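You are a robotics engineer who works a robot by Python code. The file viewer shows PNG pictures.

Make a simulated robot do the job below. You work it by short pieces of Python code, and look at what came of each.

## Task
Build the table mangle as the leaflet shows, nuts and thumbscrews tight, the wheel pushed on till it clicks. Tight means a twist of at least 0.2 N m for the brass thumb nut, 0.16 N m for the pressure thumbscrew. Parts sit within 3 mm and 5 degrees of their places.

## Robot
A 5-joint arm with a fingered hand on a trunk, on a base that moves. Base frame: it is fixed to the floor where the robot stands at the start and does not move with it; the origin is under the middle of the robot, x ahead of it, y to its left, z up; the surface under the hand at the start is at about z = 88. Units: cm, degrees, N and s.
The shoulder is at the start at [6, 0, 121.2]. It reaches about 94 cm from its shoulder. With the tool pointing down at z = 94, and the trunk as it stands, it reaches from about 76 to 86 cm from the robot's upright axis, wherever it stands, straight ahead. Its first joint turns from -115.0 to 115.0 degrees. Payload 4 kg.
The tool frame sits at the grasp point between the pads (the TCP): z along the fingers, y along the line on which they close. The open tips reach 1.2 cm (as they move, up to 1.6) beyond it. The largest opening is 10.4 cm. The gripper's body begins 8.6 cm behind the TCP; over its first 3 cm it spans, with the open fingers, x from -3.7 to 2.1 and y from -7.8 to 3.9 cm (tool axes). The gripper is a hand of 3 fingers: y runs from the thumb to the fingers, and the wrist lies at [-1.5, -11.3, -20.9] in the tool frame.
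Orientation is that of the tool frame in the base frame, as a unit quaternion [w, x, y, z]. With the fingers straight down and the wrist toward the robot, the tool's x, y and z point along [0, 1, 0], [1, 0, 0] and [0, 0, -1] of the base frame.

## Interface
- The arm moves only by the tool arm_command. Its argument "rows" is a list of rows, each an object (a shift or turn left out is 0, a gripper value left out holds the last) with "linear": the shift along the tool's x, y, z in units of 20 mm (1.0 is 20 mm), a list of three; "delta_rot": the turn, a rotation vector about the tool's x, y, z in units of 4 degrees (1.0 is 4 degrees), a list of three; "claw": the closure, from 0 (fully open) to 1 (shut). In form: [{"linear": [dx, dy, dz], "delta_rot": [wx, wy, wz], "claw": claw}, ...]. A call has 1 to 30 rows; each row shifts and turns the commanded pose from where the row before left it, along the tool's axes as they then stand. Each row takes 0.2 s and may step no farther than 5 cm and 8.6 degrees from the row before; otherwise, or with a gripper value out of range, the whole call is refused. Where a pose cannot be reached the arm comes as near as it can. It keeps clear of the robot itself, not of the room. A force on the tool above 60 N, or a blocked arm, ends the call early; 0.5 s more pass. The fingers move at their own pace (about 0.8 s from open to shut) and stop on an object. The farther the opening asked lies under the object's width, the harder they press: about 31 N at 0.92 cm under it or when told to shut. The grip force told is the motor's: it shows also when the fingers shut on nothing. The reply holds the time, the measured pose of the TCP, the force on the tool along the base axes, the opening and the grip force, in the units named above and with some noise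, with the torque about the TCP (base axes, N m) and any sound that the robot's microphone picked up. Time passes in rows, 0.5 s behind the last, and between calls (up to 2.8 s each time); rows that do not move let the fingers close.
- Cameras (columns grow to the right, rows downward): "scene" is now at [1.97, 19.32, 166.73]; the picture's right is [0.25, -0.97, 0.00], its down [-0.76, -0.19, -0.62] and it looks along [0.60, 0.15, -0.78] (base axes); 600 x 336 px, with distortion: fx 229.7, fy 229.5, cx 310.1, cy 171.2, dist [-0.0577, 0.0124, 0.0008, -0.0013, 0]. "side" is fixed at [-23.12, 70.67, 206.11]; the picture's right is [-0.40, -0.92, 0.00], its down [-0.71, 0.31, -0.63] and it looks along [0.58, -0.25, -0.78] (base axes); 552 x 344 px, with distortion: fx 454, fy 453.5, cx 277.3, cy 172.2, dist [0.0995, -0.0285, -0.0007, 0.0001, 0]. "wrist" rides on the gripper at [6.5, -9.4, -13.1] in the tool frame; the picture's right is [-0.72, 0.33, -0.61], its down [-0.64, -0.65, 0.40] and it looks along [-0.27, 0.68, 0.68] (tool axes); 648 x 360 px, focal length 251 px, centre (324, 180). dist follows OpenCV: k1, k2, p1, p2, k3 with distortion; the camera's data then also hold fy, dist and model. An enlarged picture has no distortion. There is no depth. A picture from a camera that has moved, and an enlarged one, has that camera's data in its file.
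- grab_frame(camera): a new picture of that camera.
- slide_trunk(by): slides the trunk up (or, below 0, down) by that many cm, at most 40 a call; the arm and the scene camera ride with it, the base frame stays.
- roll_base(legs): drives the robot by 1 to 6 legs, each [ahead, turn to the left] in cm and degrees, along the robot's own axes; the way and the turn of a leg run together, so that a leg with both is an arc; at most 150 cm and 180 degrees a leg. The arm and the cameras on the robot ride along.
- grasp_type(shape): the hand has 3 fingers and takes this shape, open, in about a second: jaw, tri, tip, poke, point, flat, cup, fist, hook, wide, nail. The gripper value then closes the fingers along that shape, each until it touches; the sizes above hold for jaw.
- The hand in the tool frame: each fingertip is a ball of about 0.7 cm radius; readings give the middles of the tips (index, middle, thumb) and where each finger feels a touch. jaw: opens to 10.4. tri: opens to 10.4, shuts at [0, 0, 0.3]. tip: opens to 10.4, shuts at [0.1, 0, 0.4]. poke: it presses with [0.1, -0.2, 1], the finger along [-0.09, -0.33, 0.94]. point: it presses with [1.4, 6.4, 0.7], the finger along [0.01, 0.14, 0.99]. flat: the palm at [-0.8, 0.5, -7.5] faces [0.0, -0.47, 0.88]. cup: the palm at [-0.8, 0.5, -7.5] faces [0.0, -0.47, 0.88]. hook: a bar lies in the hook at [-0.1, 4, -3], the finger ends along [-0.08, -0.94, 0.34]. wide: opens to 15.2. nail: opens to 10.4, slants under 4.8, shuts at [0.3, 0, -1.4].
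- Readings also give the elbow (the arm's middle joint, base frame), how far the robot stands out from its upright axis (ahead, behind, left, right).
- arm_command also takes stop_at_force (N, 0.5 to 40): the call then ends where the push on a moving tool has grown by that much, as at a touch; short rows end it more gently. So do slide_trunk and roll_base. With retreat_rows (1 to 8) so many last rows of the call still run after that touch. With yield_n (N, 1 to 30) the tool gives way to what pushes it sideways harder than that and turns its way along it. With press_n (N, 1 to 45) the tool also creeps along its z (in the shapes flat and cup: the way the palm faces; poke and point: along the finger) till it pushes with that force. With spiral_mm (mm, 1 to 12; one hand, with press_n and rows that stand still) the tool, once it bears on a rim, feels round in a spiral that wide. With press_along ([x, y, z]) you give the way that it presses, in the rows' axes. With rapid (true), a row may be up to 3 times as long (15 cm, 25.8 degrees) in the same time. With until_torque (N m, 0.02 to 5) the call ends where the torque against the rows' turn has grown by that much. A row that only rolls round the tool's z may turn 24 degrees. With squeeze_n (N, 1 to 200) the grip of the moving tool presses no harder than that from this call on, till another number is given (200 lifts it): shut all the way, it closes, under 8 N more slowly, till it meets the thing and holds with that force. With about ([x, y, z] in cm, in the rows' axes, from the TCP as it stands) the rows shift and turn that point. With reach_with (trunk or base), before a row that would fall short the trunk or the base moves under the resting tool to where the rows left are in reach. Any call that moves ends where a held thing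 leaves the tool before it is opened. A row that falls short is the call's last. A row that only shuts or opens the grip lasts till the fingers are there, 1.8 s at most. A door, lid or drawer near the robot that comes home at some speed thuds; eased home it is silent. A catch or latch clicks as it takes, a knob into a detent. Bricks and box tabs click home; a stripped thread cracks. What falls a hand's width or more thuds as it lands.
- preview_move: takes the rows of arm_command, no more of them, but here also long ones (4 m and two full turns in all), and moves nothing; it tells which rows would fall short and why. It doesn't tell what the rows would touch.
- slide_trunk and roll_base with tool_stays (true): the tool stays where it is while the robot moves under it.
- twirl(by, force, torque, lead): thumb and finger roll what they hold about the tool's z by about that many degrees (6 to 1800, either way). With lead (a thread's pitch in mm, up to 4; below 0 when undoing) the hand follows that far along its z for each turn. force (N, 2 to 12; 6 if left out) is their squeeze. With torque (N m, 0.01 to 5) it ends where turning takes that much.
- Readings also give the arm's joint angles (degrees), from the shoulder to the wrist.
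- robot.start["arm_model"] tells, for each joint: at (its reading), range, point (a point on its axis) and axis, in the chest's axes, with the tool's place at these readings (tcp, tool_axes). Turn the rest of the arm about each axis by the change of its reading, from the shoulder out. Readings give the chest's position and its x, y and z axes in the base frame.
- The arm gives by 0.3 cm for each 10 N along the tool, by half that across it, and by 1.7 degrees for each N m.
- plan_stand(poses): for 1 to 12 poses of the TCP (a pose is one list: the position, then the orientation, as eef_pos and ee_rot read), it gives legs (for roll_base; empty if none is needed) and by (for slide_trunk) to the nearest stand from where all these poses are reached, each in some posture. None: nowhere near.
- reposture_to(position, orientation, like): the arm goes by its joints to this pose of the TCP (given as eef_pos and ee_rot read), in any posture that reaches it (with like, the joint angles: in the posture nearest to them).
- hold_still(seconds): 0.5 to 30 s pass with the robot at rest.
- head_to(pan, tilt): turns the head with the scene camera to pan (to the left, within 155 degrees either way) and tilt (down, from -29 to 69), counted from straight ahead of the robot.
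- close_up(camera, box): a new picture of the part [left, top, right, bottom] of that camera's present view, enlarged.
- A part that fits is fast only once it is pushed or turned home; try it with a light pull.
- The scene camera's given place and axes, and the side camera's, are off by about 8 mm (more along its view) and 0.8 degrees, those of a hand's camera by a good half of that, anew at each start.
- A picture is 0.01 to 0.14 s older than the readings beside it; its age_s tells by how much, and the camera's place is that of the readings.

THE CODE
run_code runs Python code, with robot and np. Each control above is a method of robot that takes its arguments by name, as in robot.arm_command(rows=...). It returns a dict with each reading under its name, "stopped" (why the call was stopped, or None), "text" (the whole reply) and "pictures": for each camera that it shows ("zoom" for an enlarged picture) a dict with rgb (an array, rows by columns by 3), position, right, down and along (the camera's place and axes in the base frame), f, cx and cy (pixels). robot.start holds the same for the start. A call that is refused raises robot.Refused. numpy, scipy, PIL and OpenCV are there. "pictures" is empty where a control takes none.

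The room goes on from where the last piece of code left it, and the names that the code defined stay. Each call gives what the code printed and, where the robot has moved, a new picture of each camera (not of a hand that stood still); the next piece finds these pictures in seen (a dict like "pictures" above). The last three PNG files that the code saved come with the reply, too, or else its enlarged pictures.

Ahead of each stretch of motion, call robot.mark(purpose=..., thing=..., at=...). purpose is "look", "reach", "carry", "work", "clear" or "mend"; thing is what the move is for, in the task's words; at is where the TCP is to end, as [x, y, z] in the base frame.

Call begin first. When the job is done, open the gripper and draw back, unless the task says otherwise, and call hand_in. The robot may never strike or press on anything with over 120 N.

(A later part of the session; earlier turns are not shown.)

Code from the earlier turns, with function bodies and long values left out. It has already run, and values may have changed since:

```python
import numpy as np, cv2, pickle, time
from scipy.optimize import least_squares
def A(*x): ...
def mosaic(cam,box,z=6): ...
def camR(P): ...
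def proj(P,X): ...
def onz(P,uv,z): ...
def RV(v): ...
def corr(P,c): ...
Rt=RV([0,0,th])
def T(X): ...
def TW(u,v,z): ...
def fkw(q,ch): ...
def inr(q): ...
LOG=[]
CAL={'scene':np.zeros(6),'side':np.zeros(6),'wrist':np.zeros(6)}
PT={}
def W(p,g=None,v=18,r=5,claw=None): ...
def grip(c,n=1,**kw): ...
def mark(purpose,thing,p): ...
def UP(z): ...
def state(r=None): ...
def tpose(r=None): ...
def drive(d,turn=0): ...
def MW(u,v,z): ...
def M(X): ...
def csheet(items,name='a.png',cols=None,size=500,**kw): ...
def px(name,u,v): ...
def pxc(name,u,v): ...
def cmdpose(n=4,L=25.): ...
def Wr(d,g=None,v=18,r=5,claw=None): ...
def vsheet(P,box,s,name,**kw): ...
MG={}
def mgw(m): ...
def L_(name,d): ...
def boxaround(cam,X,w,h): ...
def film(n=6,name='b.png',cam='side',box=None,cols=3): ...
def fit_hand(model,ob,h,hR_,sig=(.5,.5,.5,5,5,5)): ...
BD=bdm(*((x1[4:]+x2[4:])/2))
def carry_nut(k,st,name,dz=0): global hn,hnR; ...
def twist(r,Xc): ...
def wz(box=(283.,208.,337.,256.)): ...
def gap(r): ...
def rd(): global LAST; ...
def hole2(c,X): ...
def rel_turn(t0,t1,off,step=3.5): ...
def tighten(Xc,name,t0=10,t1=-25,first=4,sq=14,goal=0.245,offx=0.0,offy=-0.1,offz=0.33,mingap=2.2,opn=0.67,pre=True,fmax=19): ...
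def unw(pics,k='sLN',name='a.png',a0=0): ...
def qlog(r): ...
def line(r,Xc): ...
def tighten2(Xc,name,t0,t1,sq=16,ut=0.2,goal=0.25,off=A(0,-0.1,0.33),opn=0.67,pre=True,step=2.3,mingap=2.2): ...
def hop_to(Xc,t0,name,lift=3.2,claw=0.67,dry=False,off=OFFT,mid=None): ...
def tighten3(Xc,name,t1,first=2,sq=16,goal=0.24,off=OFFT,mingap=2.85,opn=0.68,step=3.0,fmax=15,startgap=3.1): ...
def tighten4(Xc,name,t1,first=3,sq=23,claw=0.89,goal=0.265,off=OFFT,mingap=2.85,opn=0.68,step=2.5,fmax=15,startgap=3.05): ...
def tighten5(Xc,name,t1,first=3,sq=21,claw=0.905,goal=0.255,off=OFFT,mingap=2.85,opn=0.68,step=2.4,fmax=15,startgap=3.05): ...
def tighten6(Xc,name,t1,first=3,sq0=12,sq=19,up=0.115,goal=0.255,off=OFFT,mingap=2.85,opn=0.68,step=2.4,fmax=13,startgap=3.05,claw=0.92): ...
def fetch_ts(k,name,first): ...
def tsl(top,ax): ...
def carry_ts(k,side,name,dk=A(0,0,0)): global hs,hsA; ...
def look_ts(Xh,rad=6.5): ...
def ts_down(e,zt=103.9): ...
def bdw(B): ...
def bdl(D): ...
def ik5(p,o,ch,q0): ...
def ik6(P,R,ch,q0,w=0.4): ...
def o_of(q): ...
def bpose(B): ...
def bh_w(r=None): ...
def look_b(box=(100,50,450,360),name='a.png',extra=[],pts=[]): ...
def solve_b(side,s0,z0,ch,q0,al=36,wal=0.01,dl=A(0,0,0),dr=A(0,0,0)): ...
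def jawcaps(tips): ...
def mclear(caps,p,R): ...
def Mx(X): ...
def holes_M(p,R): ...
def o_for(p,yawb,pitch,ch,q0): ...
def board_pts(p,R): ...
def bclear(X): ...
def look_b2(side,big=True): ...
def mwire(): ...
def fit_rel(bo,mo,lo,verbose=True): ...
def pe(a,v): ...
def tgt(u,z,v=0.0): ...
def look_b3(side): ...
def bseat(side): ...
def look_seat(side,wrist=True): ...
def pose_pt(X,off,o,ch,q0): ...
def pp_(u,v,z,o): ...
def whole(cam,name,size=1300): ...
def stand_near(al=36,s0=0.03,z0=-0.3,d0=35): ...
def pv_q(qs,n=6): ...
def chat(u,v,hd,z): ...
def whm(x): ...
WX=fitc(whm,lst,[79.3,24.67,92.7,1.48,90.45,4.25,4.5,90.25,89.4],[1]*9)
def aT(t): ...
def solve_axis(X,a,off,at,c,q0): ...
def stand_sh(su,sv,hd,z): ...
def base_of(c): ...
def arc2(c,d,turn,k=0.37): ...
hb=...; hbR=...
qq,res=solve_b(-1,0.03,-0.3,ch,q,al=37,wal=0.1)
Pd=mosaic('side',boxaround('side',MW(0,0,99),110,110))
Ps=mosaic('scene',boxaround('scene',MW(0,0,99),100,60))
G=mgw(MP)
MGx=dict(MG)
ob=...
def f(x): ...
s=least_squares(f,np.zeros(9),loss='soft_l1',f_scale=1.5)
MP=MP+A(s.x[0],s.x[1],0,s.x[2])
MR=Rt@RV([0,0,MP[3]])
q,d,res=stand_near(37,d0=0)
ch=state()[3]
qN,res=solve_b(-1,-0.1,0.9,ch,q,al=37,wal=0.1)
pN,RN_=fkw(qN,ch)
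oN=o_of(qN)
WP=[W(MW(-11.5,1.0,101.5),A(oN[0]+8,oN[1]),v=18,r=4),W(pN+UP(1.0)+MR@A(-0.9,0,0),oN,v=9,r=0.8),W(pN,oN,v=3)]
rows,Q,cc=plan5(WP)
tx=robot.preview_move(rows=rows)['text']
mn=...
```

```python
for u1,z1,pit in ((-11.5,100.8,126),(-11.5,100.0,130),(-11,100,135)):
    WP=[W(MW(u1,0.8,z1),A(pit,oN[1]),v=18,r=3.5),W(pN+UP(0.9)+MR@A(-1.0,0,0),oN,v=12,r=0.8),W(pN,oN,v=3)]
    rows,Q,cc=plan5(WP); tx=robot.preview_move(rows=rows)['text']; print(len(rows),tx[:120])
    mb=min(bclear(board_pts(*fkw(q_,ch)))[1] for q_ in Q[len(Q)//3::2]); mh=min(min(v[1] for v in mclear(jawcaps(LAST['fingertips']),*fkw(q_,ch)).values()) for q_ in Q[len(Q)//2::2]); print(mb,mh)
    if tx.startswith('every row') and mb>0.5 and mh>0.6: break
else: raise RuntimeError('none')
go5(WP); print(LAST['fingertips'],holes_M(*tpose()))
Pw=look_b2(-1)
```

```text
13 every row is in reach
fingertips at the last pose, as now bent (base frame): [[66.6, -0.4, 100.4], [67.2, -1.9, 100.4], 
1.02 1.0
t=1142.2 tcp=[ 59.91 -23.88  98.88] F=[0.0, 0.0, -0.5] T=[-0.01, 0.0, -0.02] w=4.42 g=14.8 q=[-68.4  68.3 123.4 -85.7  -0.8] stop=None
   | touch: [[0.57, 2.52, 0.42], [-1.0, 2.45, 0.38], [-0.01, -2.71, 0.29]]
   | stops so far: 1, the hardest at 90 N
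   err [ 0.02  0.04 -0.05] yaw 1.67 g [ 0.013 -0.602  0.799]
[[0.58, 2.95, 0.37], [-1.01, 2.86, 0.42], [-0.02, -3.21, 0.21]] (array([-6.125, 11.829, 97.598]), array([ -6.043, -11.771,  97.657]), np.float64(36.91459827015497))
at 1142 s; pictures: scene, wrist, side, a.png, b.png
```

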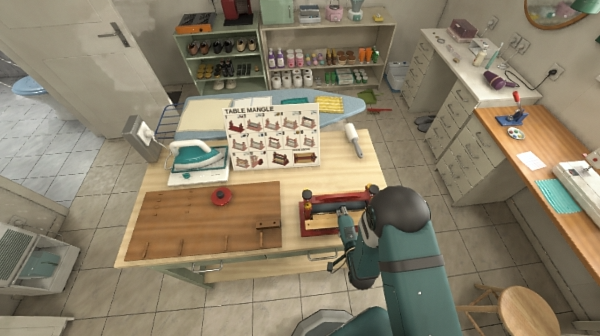

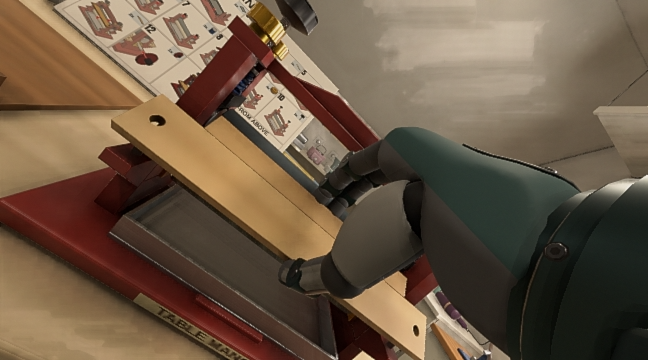

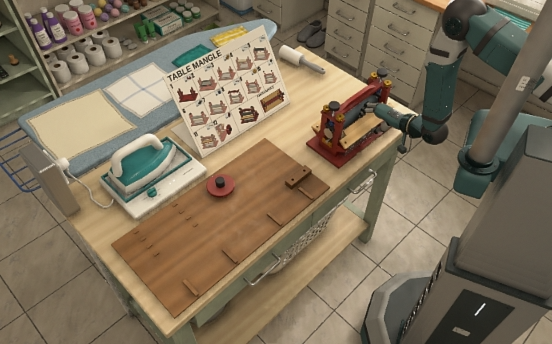

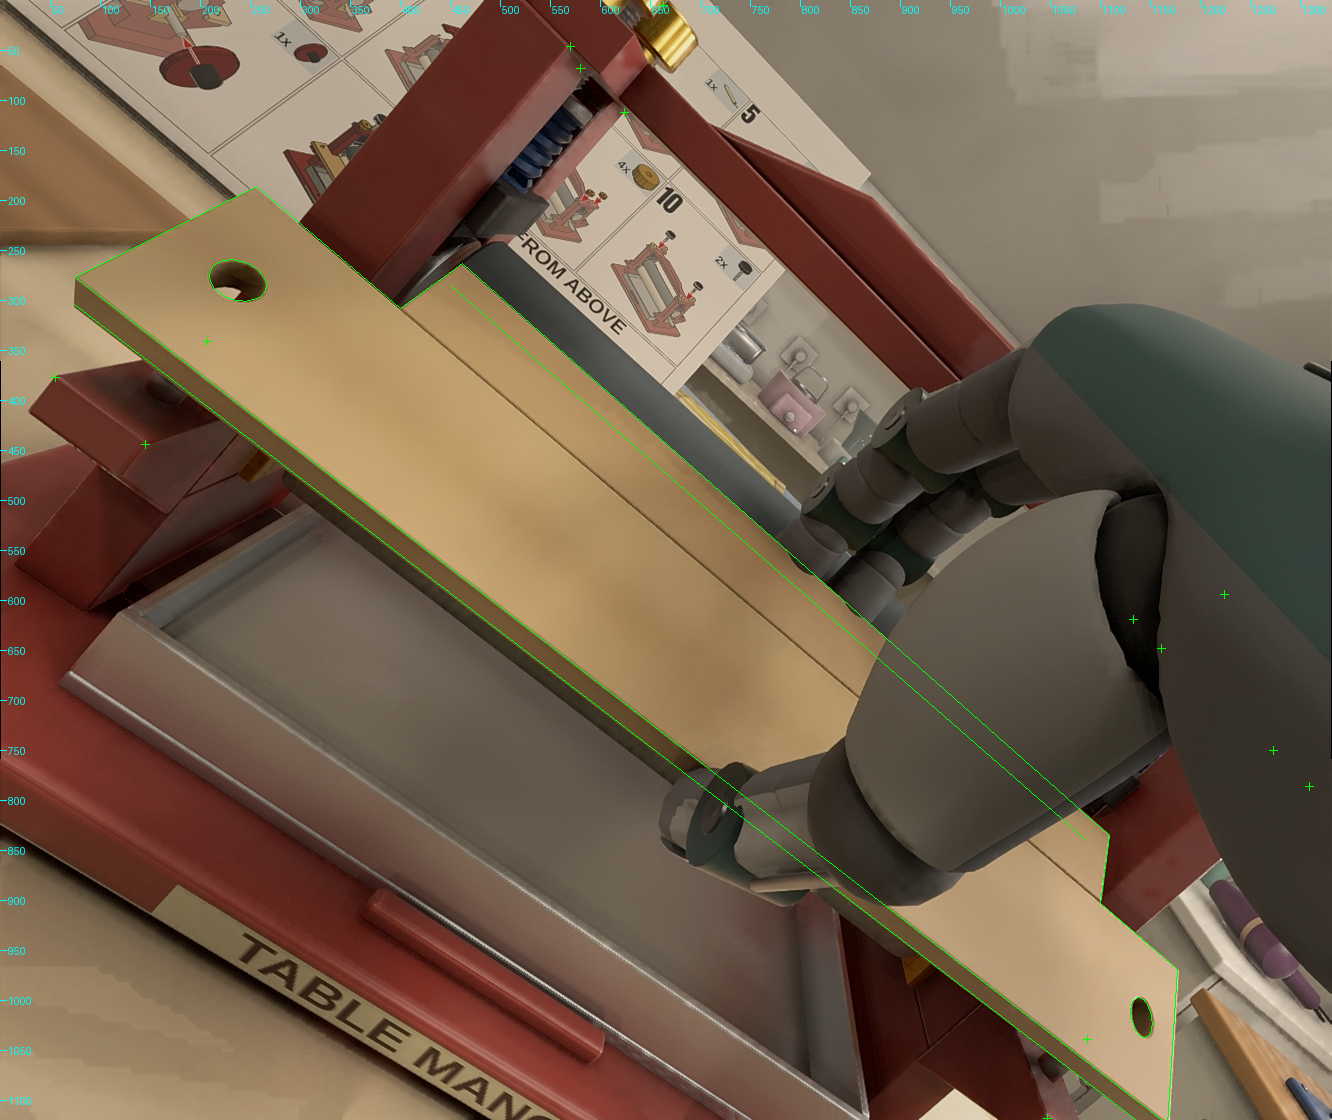

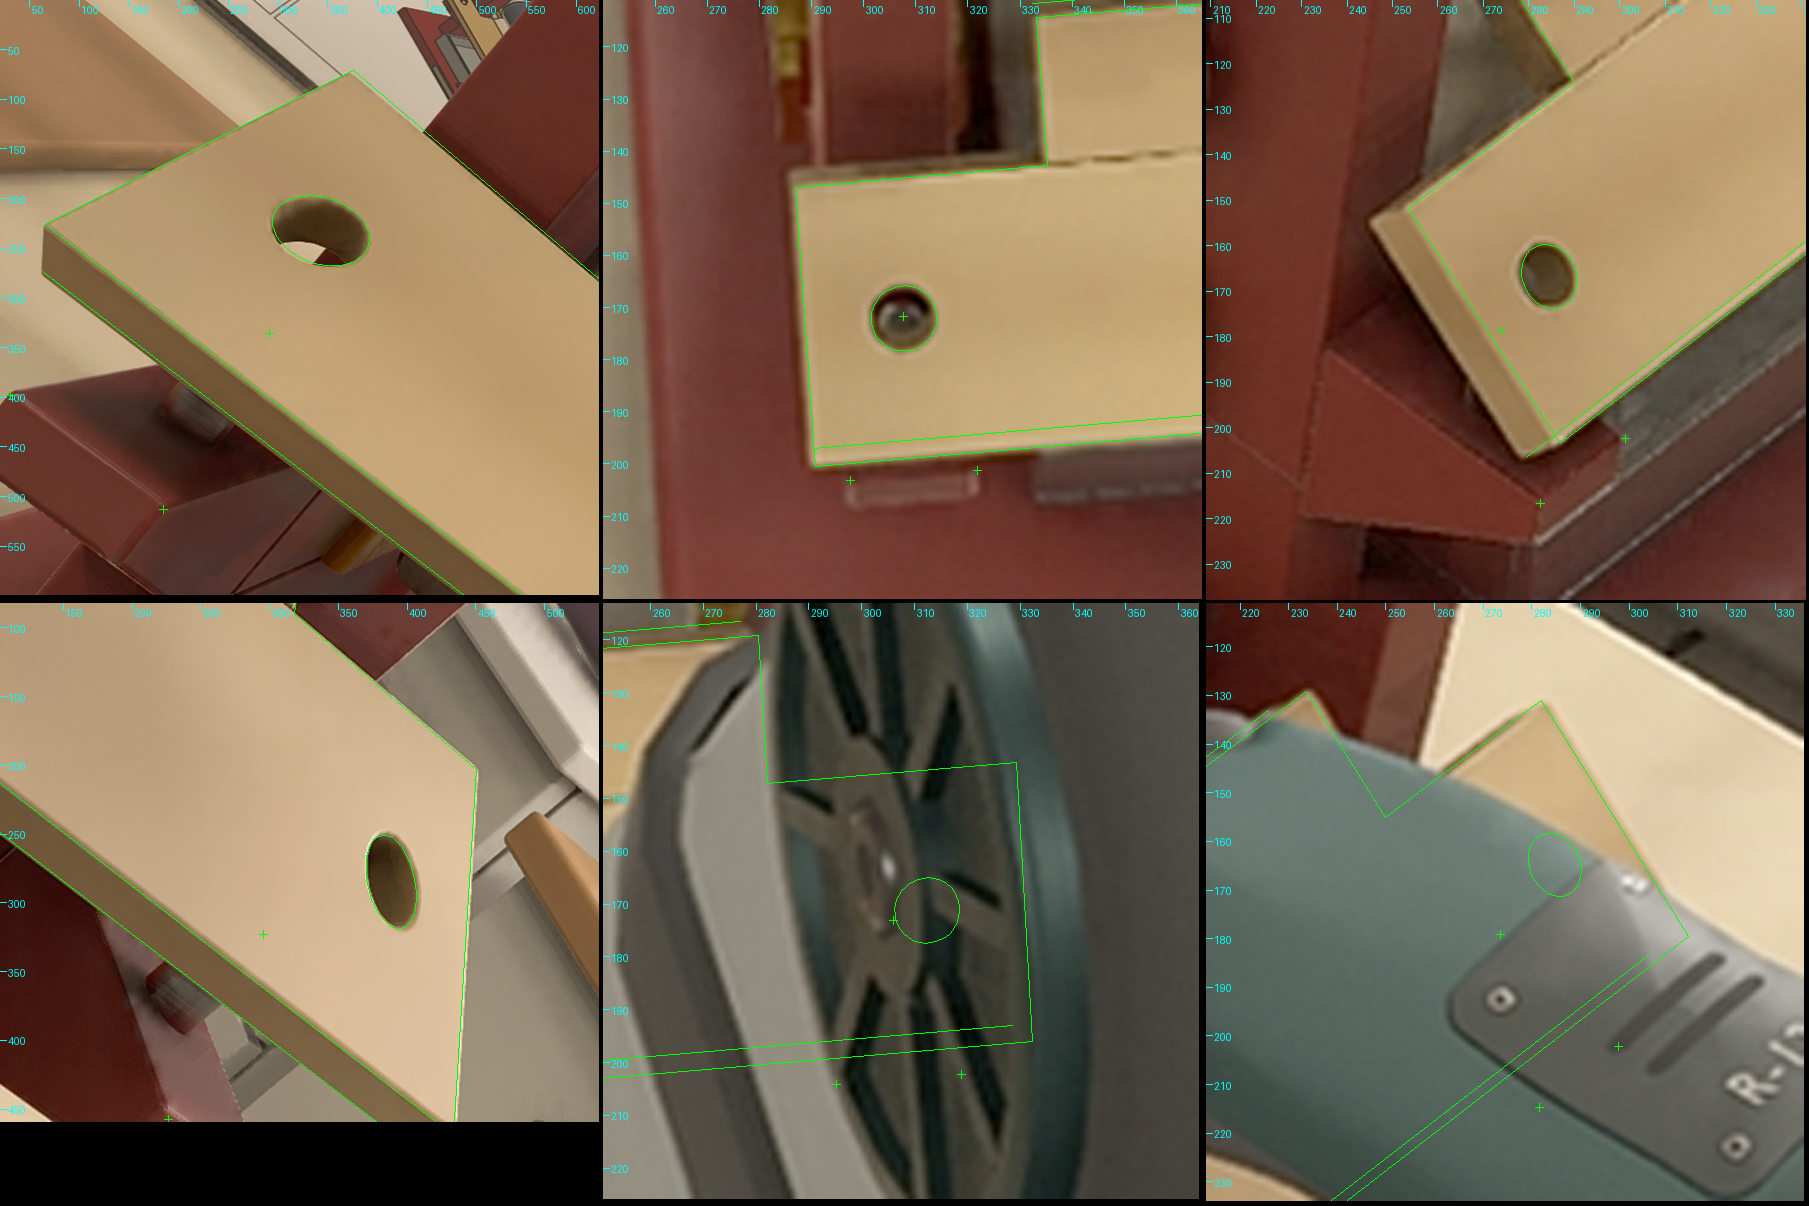

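```python
bo=L_('b.png',{'hp':[(320,231),(903,318),(1548,275)],'kp':[(45,226),(813,463),(1558,440)],'kbp':[(42,273),(1523,458)],'fp':[(352,71),(793,185),(1406,210)],'fbp':(1371,222),'hm':(392,880),'fm':[(477,768),(1540,700)],'tm':(1305,692)})
mo=L_('b.png',{'tLNl':[(14,394),(849,486),(1536,505)],'tLNr':[(158,508),(977,477),(1620,440)],'tRNl':(168,1113),'dLN':(902,321)})
pT,RT,H=fit_rel(bo,mo,[])
Pm0=tpose()[0]; Hm=(H[0]+H[1])/2; Pc=cmdpose()[0]
if abs(H[0][0]-H[1][0])<0.2 and abs(H[0][2]-H[1][2])<0.3:
    go5([W(tgt(-5.85,97.15),oN,v=1.8,r=0.15),W(tgt(-5.98,96.68),oN,v=1.0,r=0.15),W(tgt(-5.99,96.05),oN,v=0.9)],stop_at_force=3)
    print('holes now',Hm+MR.T@(tpose()[0]-Pm0),LAST['fingertips'])
    look_b3(-1)
```

```text
x [ 0.   -0.01 -0.01 -0.04  0.13 -0.13] 
cams [ 0.05  0.01 -0.01 -0.05 -0.07  0.07  0.02 -0.    0.03  0.02  0.   -0.    0.01 -0.01 -0.    0.    0.01  0.  ] 
res [ 0.2  0.  -0.   0.3 -0.6  0.2  0.1 -0.2  0.3  0.9 -0.5  0.8  0.2 -0.3 -0.1 -0.4  0.   0.3  0.3  0.7 -0.3 -0.6  0.2 -0.  -0.  -0.2 -0.  -0.1  0.2
  0.4  0.1  0.1 -1.9  0.1 -0.1 -0.6  0.5 -0.3  1.2 -0.  -0.4 -1.   0.6 -0.3 -0.1  0.4 -0.1 -0.3]
holes true [-6.1  11.82 97.58] [ -6.07 -11.78  97.66] alpha 36.8
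t=1144.4 tcp=[ 60.   -23.88  97.82] F=[-0.4, -0.3, 0.6] T=[-0.05, 0.0, -0.01] w=4.41 g=15.0 q=[-68.4  70.2 121.8 -86.   -0.8] stop=stopped in row 9: the force on the tool changed by as much as was asked; the commanded pose now lies on the row's line, as far along as the tool got
   | touch: [[0.56, 2.51, 0.4], [-1.0, 2.44, 0.44], [0.05, -2.63, 0.35]]
   | stops so far: 1, the hardest at 90 N
   | stopped in row 9: the force on the tool changed by as much as was asked; the commanded pose now lies on the row's line, as far along as the tool got
   err [-0.01  0.04  0.46] yaw 1.67 g [ 0.013 -0.602  0.799]
holes now [-5.995  0.015 96.556] [[0.58, 2.95, 0.37], [-1.01, 2.86, 0.42], [-0.02, -3.21, 0.21]]
at 1145 s; pictures: scene, wrist, side, b.png
```

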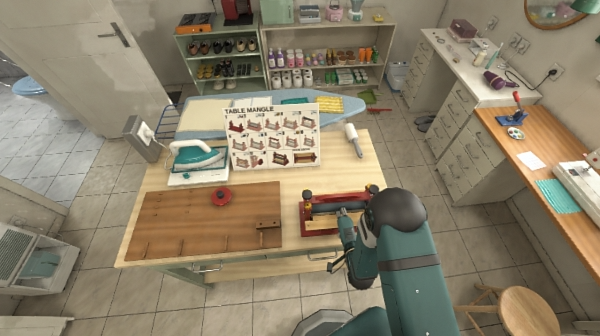

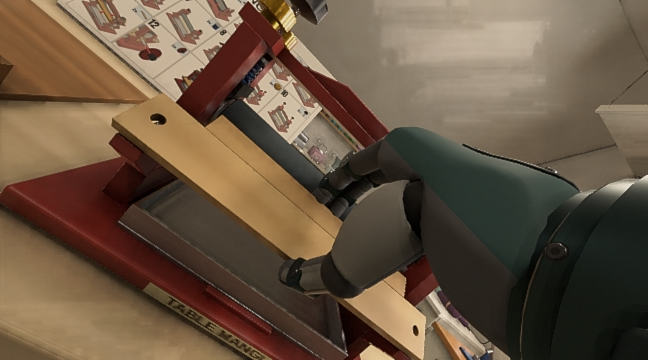

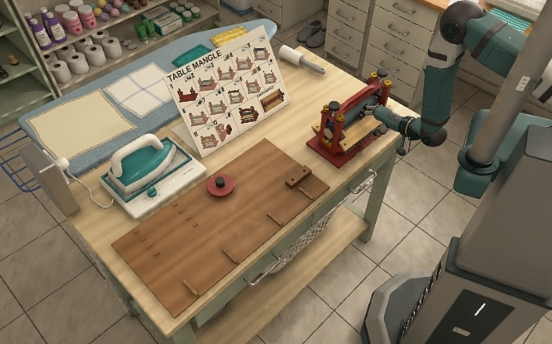

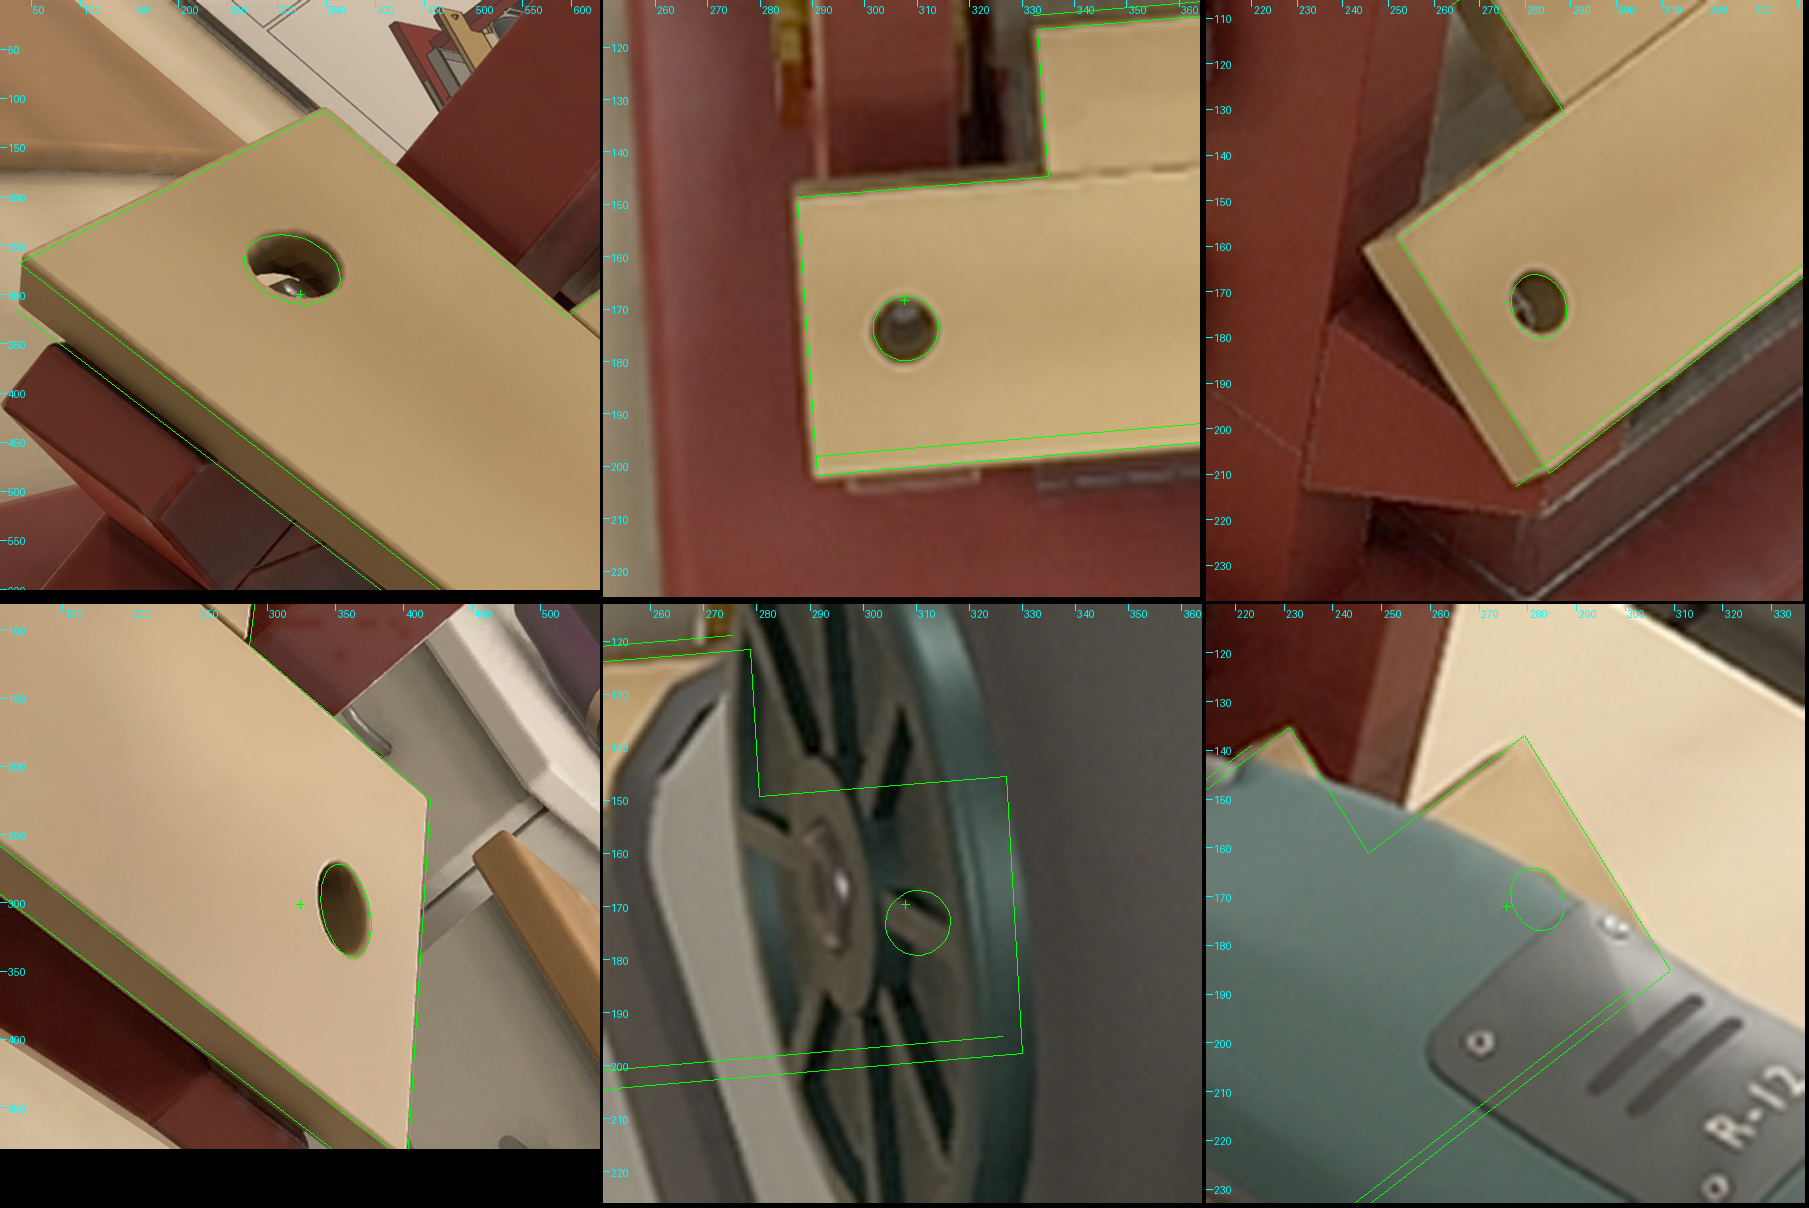

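```python
r=grip(0.44,1); print(r['fingertips'])
mark('clear','board (near)',tpose()[0]+MR@A(-2.2,0,2.2))
go5([Wr(MR@A(-0.6,0,0.15),v=3,r=0.3),Wr(MR@A(-2.2,0,2.2),A(oN[0]+4,oN[1]),v=7)])
look_seat(-1)
print(film(4,name='c.png',cam='side',box=[float(b) for b in boxaround('side',MW(0,0,99),150,93.5)],cols=2))
```

```text
t=1146.1 tcp=[ 60.   -23.88  97.81] F=[-0.21, 0.0, 0.43] T=[0.01, -0.02, -0.01] w=6.0 g=0.1 q=[-68.4  70.2 121.8 -86.   -0.8] stop=None
   | stops so far: 1, the hardest at 90 N
[[0.59, 3.58, 0.35], [-1.09, 3.58, 0.38], [0.08, -3.73, 0.34]]
t=1147.9 tcp=[ 57.69 -23.9  100.01] F=[-1.1, 0.0, 0.4] T=[-0.03, 0.03, 0.04] w=5.88 g=0.0 q=[-68.4  64.  128.9 -83.1  -0.4] stop=None
   | stops so far: 1, the hardest at 90 N
   err [-0.13  0.02 -0.  ] yaw 1.25 g [ 0.007 -0.547  0.837]
[0, 0, 0]
at 1148 s; pictures: scene, wrist, side, b.png, c.png
```

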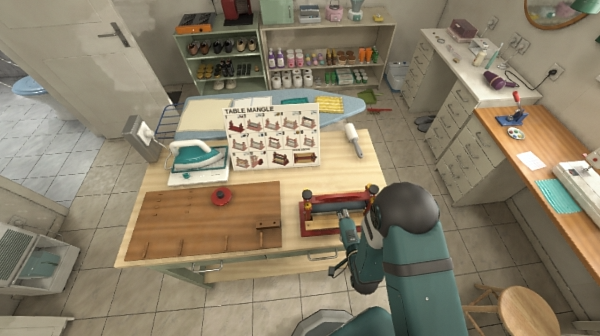

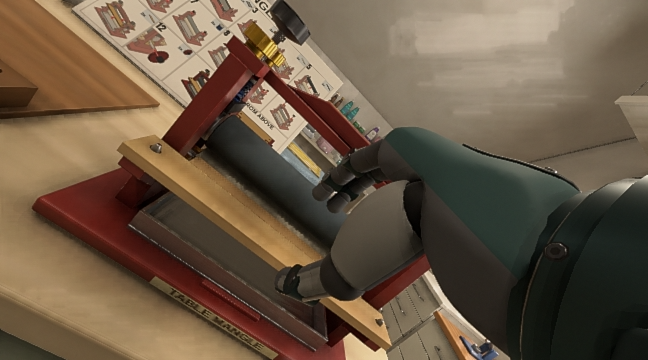

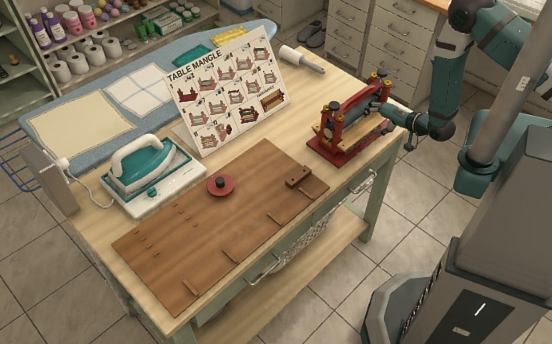

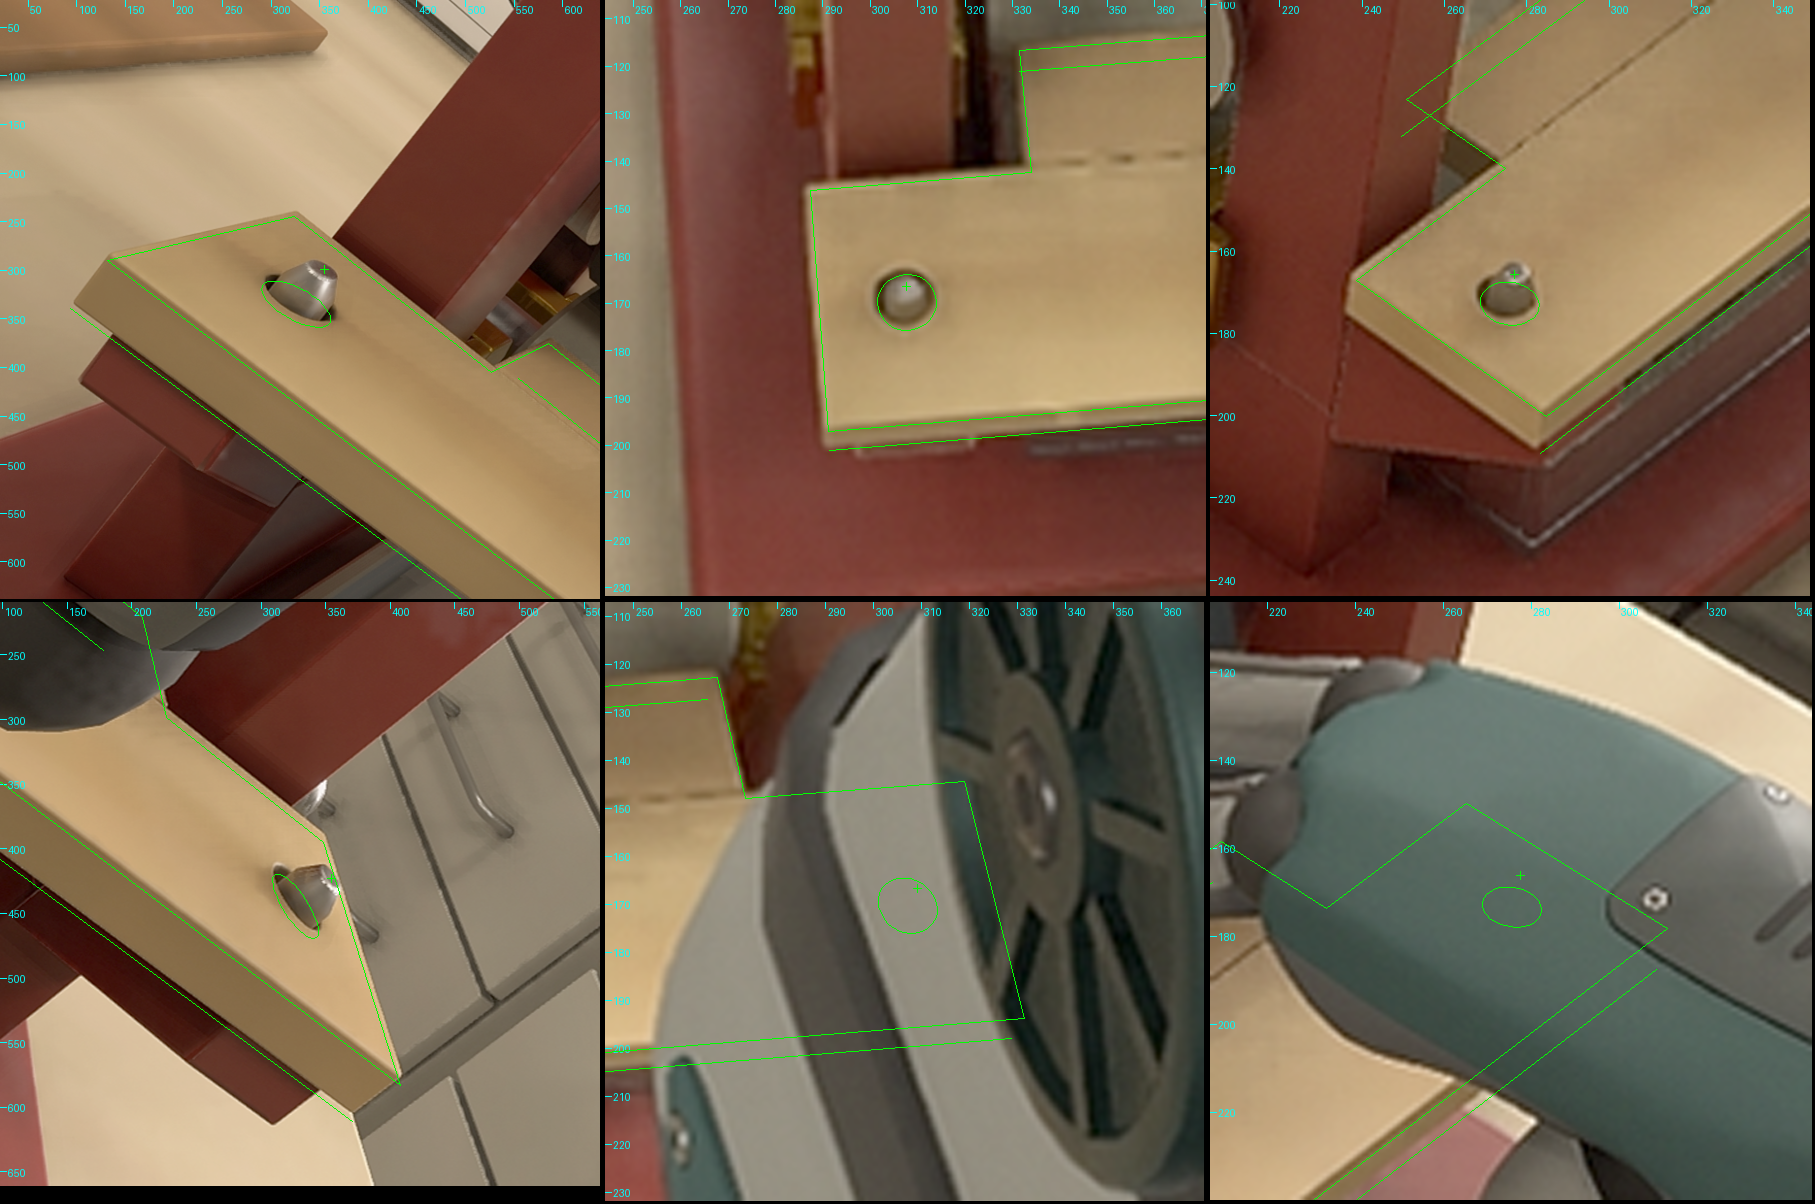

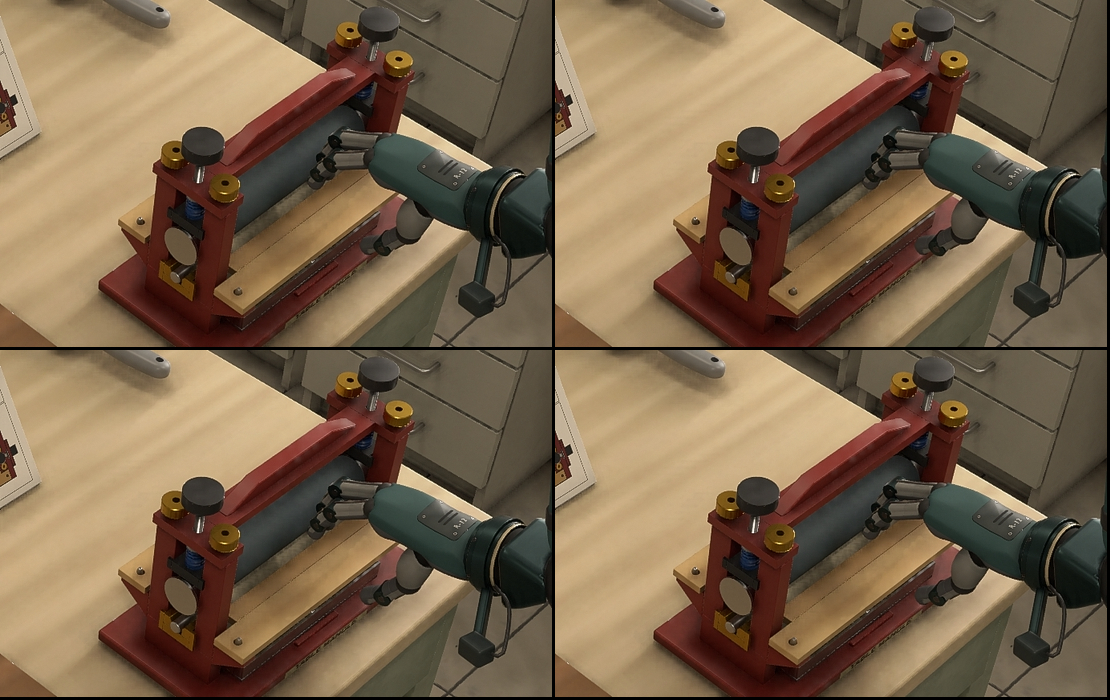

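```python
Ps=mosaic('scene',[380,220,600,336],z=3.5); vsheet(Ps,None,1.6,'a.png',gamma=0.8)
Pd=mosaic('side',[320,130,552,344],z=3); vsheet(Pd,None,1.5,'b.png',gamma=0.8)
print([x['stands out'] for x in LOG[:3]],LAST['stands out'],robot.start.get('stands out'))
print(np.min([x['stands out'] for x in LOG],0))
```

```text
[[64.0, 28.6, 32.6, 32.6], [64.0, 28.6, 32.6, 32.6], [64.0, 28.6, 32.6, 32.6]] [28.6, 28.6, 50.3, 32.6] [64.0, 28.6, 32.6, 32.6]
[28.6 28.6 32.6 32.6]
at 1148 s; pictures: a.png, b.png
```

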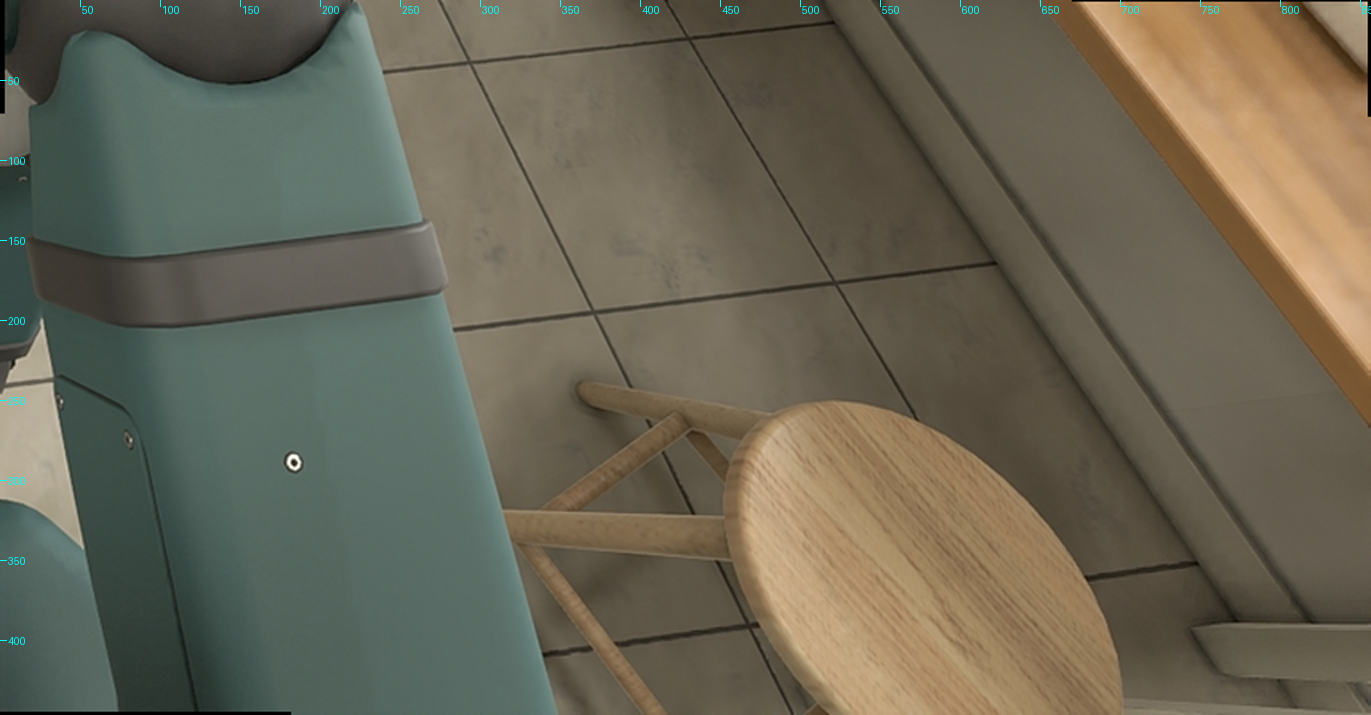

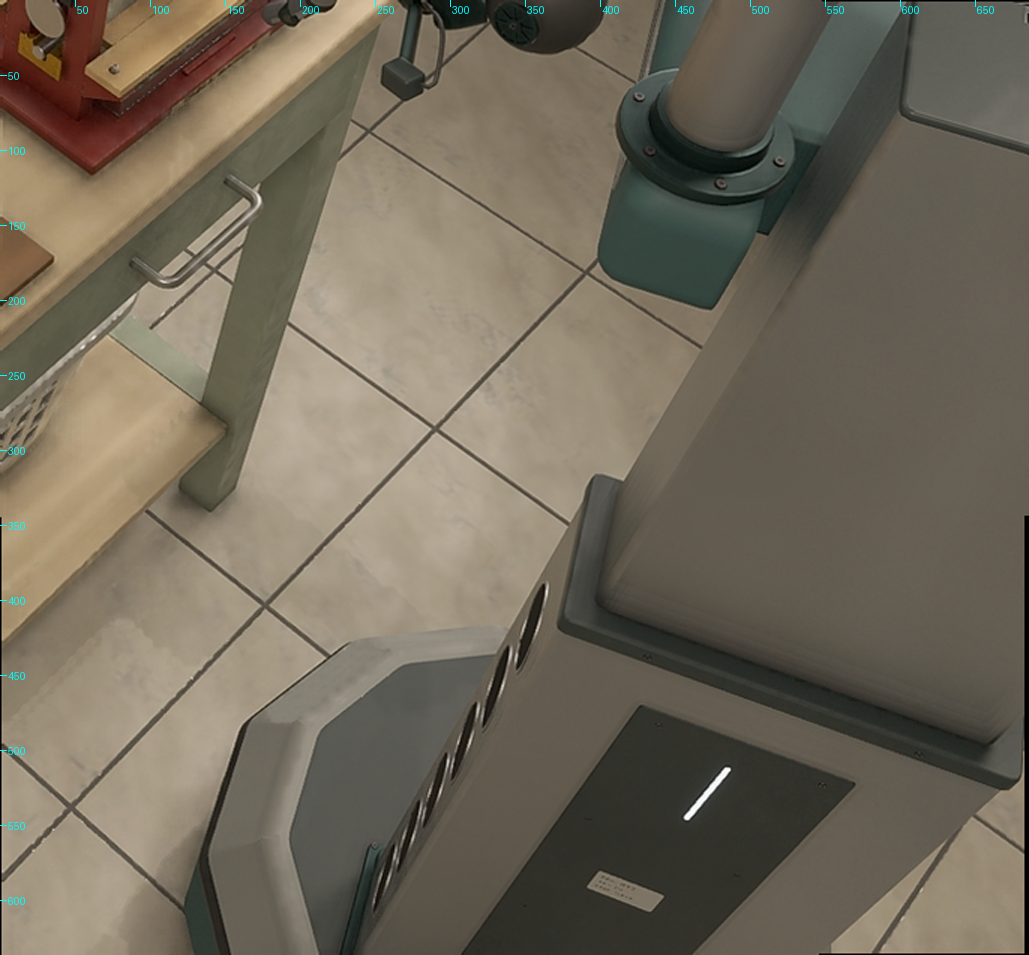

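```python
ch=state()[3]
print('table leg',[T(onz(*pxc('b.png',u,v),0)) for u,v in((211,511),(235,490),(180,488))])
for z in (18,25): print('base outline',z,[(ch[1].T@(onz(*pxc('b.png',u,v),z)-ch[0]))[:2].round(0) for u,v in((500,627),(350,642),(245,722),(200,860))])
print('stool far foot',T(onz(*pxc('a.png',585,395),1)))
a=robot.grab_frame(camera='scene')['pictures']['scene']
TAU=59
# hub axis in the tool: rolled by TAU, and leaning 3 deg so that the thumb is level with the middle of the two fingers
def aT2(t,lean=3.0):
    a=aT(t); y=A(0,1.,0); return a*np.cos(np.radians(lean))+y*np.sin(np.radians(lean))
at=aT2(TAU); WOFF=A(-0.12,-0.15,0.34)
tipsC=A([[0.58,1.75,0.40],[-1.08,1.7,0.38],[0,-2.2,0.28]]); print('heights rel. pinch centre',-(tipsC-WOFF)@at)
hI=-(tipsC[0]-WOFF)@at; WC=TW(WX[0],WX[1],90.46+0.72-hI); print(T(WC))
cL=(ch[0]-UP(20),ch[1]); qW,e=solve_axis(WC,A(0,0,-1),WOFF,at,cL,A(-105,80,50,-15,-70)); pW,RW=fkw(qW,cL); print(qW.round(1),e,T(pW),'cam',T(pW+RW@A(6.5,-9.4,-13.1)))
for su,sv in ((20,-70),(21,-71),(22,-70),(19,-72)):
    c=stand_sh(su,sv,-76,cL[0][2]); out=[]
    for v in (-21.5,-19.5,-17.1):
        q,e=solve_axis(MW(0,v,94.5),MR@A(0,1,0),WOFF,at,c,A(-100,45,120,-45,35)); out.append((q.round(0).tolist(),round(float(e),2)))
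    print('place',su,sv,T(c[0]),out,pv_q([q],4)[:60] if inr(q) and e<.05 else '')
```

```text
table leg [array([ 57.29, -43.39,   0.  ]), array([ 57.12, -47.61,   0.  ]), array([ 61.76, -43.21,   0.  ])]
base outline 18 [array([28.,  7.]), array([20., 20.]), array([ 7., 28.]), array([-8., 28.])]
base outline 25 [array([23.,  8.]), array([16., 21.]), array([ 4., 28.]), array([-11.,  28.])]
stool far foot [  37.39 -131.42    1.  ]
heights rel. pinch centre [-0.729  0.704  0.035]
[79.33 24.72 91.91]
[-105.5   77.5   42.1   -3.3  -72.6] 2.841375021019318e-10 [78.98 24.89 91.97] cam [64.05 16.14 93.64]
place 20 -70 [ 18.55 -64.18 115.19] [([-101.0, 51.0, 137.0, -96.0, 18.0], 0.0), ([-103.0, 38.0, 137.0, -67.0, 27.0], 0.0), ([-105.0, 34.0, 133.0, -50.0, 32.0], 0.0)] would fall short: row 4 (row 4: the arm would meet the robot
place 21 -71 [ 19.55 -65.18 115.19] [([-103.0, 40.0, 139.0, -73.0, 25.0], 0.0), ([-104.0, 34.0, 137.0, -57.0, 30.0], 0.0), ([-106.0, 32.0, 132.0, -44.0, 35.0], 0.0)] would fall short: row 4 (row 4: the arm would meet the robot
place 22 -70 [ 20.55 -64.18 115.19] [([-102.0, 42.0, 141.0, -81.0, 23.0], 0.0), ([-104.0, 35.0, 139.0, -62.0, 29.0], 0.0), ([-106.0, 32.0, 135.0, -47.0, 34.0], 0.0)] would fall short: row 4 (row 4: the arm would meet the robot
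place 19 -72 [ 17.55 -66.18 115.19] [([-103.0, 40.0, 135.0, -70.0, 25.0], 0.0), ([-104.0, 36.0, 133.0, -54.0, 30.0], 0.0), ([-106.0, 34.0, 128.0, -42.0, 34.0], 0.0)] would fall short: row 4 (row 4: the arm would meet the robot
at 1148 s; pictures: scene, wrist, side
```

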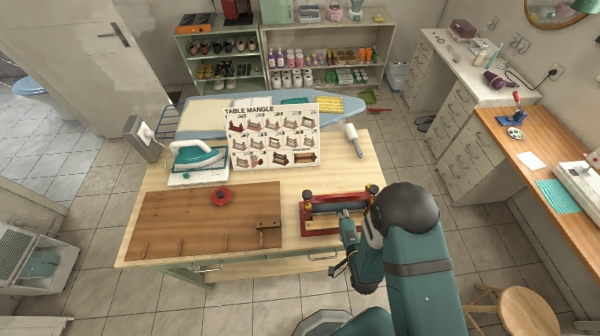

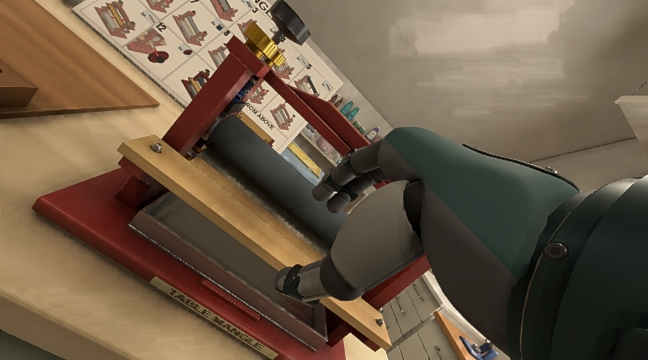

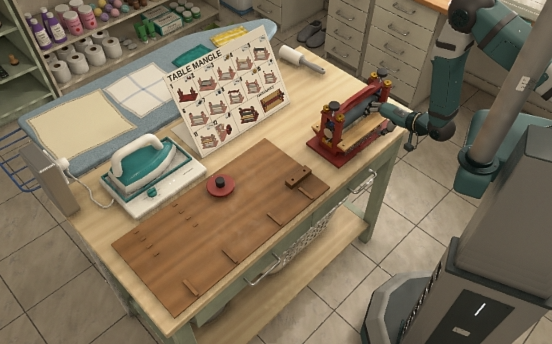

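```python
print(state())
```

```text
(array([ 62.387,  -2.605, 100.012]), array([[-0.36 ,  0.779,  0.513],
       [ 0.933,  0.305,  0.192],
       [-0.007,  0.547, -0.837]]), array([-68.4,  64. , 128.9, -83.1,  -0.4]), (array([ 13.288, -17.042, 135.187]), array([[ 0.677,  0.736,  0.   ],
       [-0.736,  0.677,  0.   ],
       [ 0.   , -0.   ,  1.   ]])))
at 1148 s; pictures: none, as the robot has not moved
```

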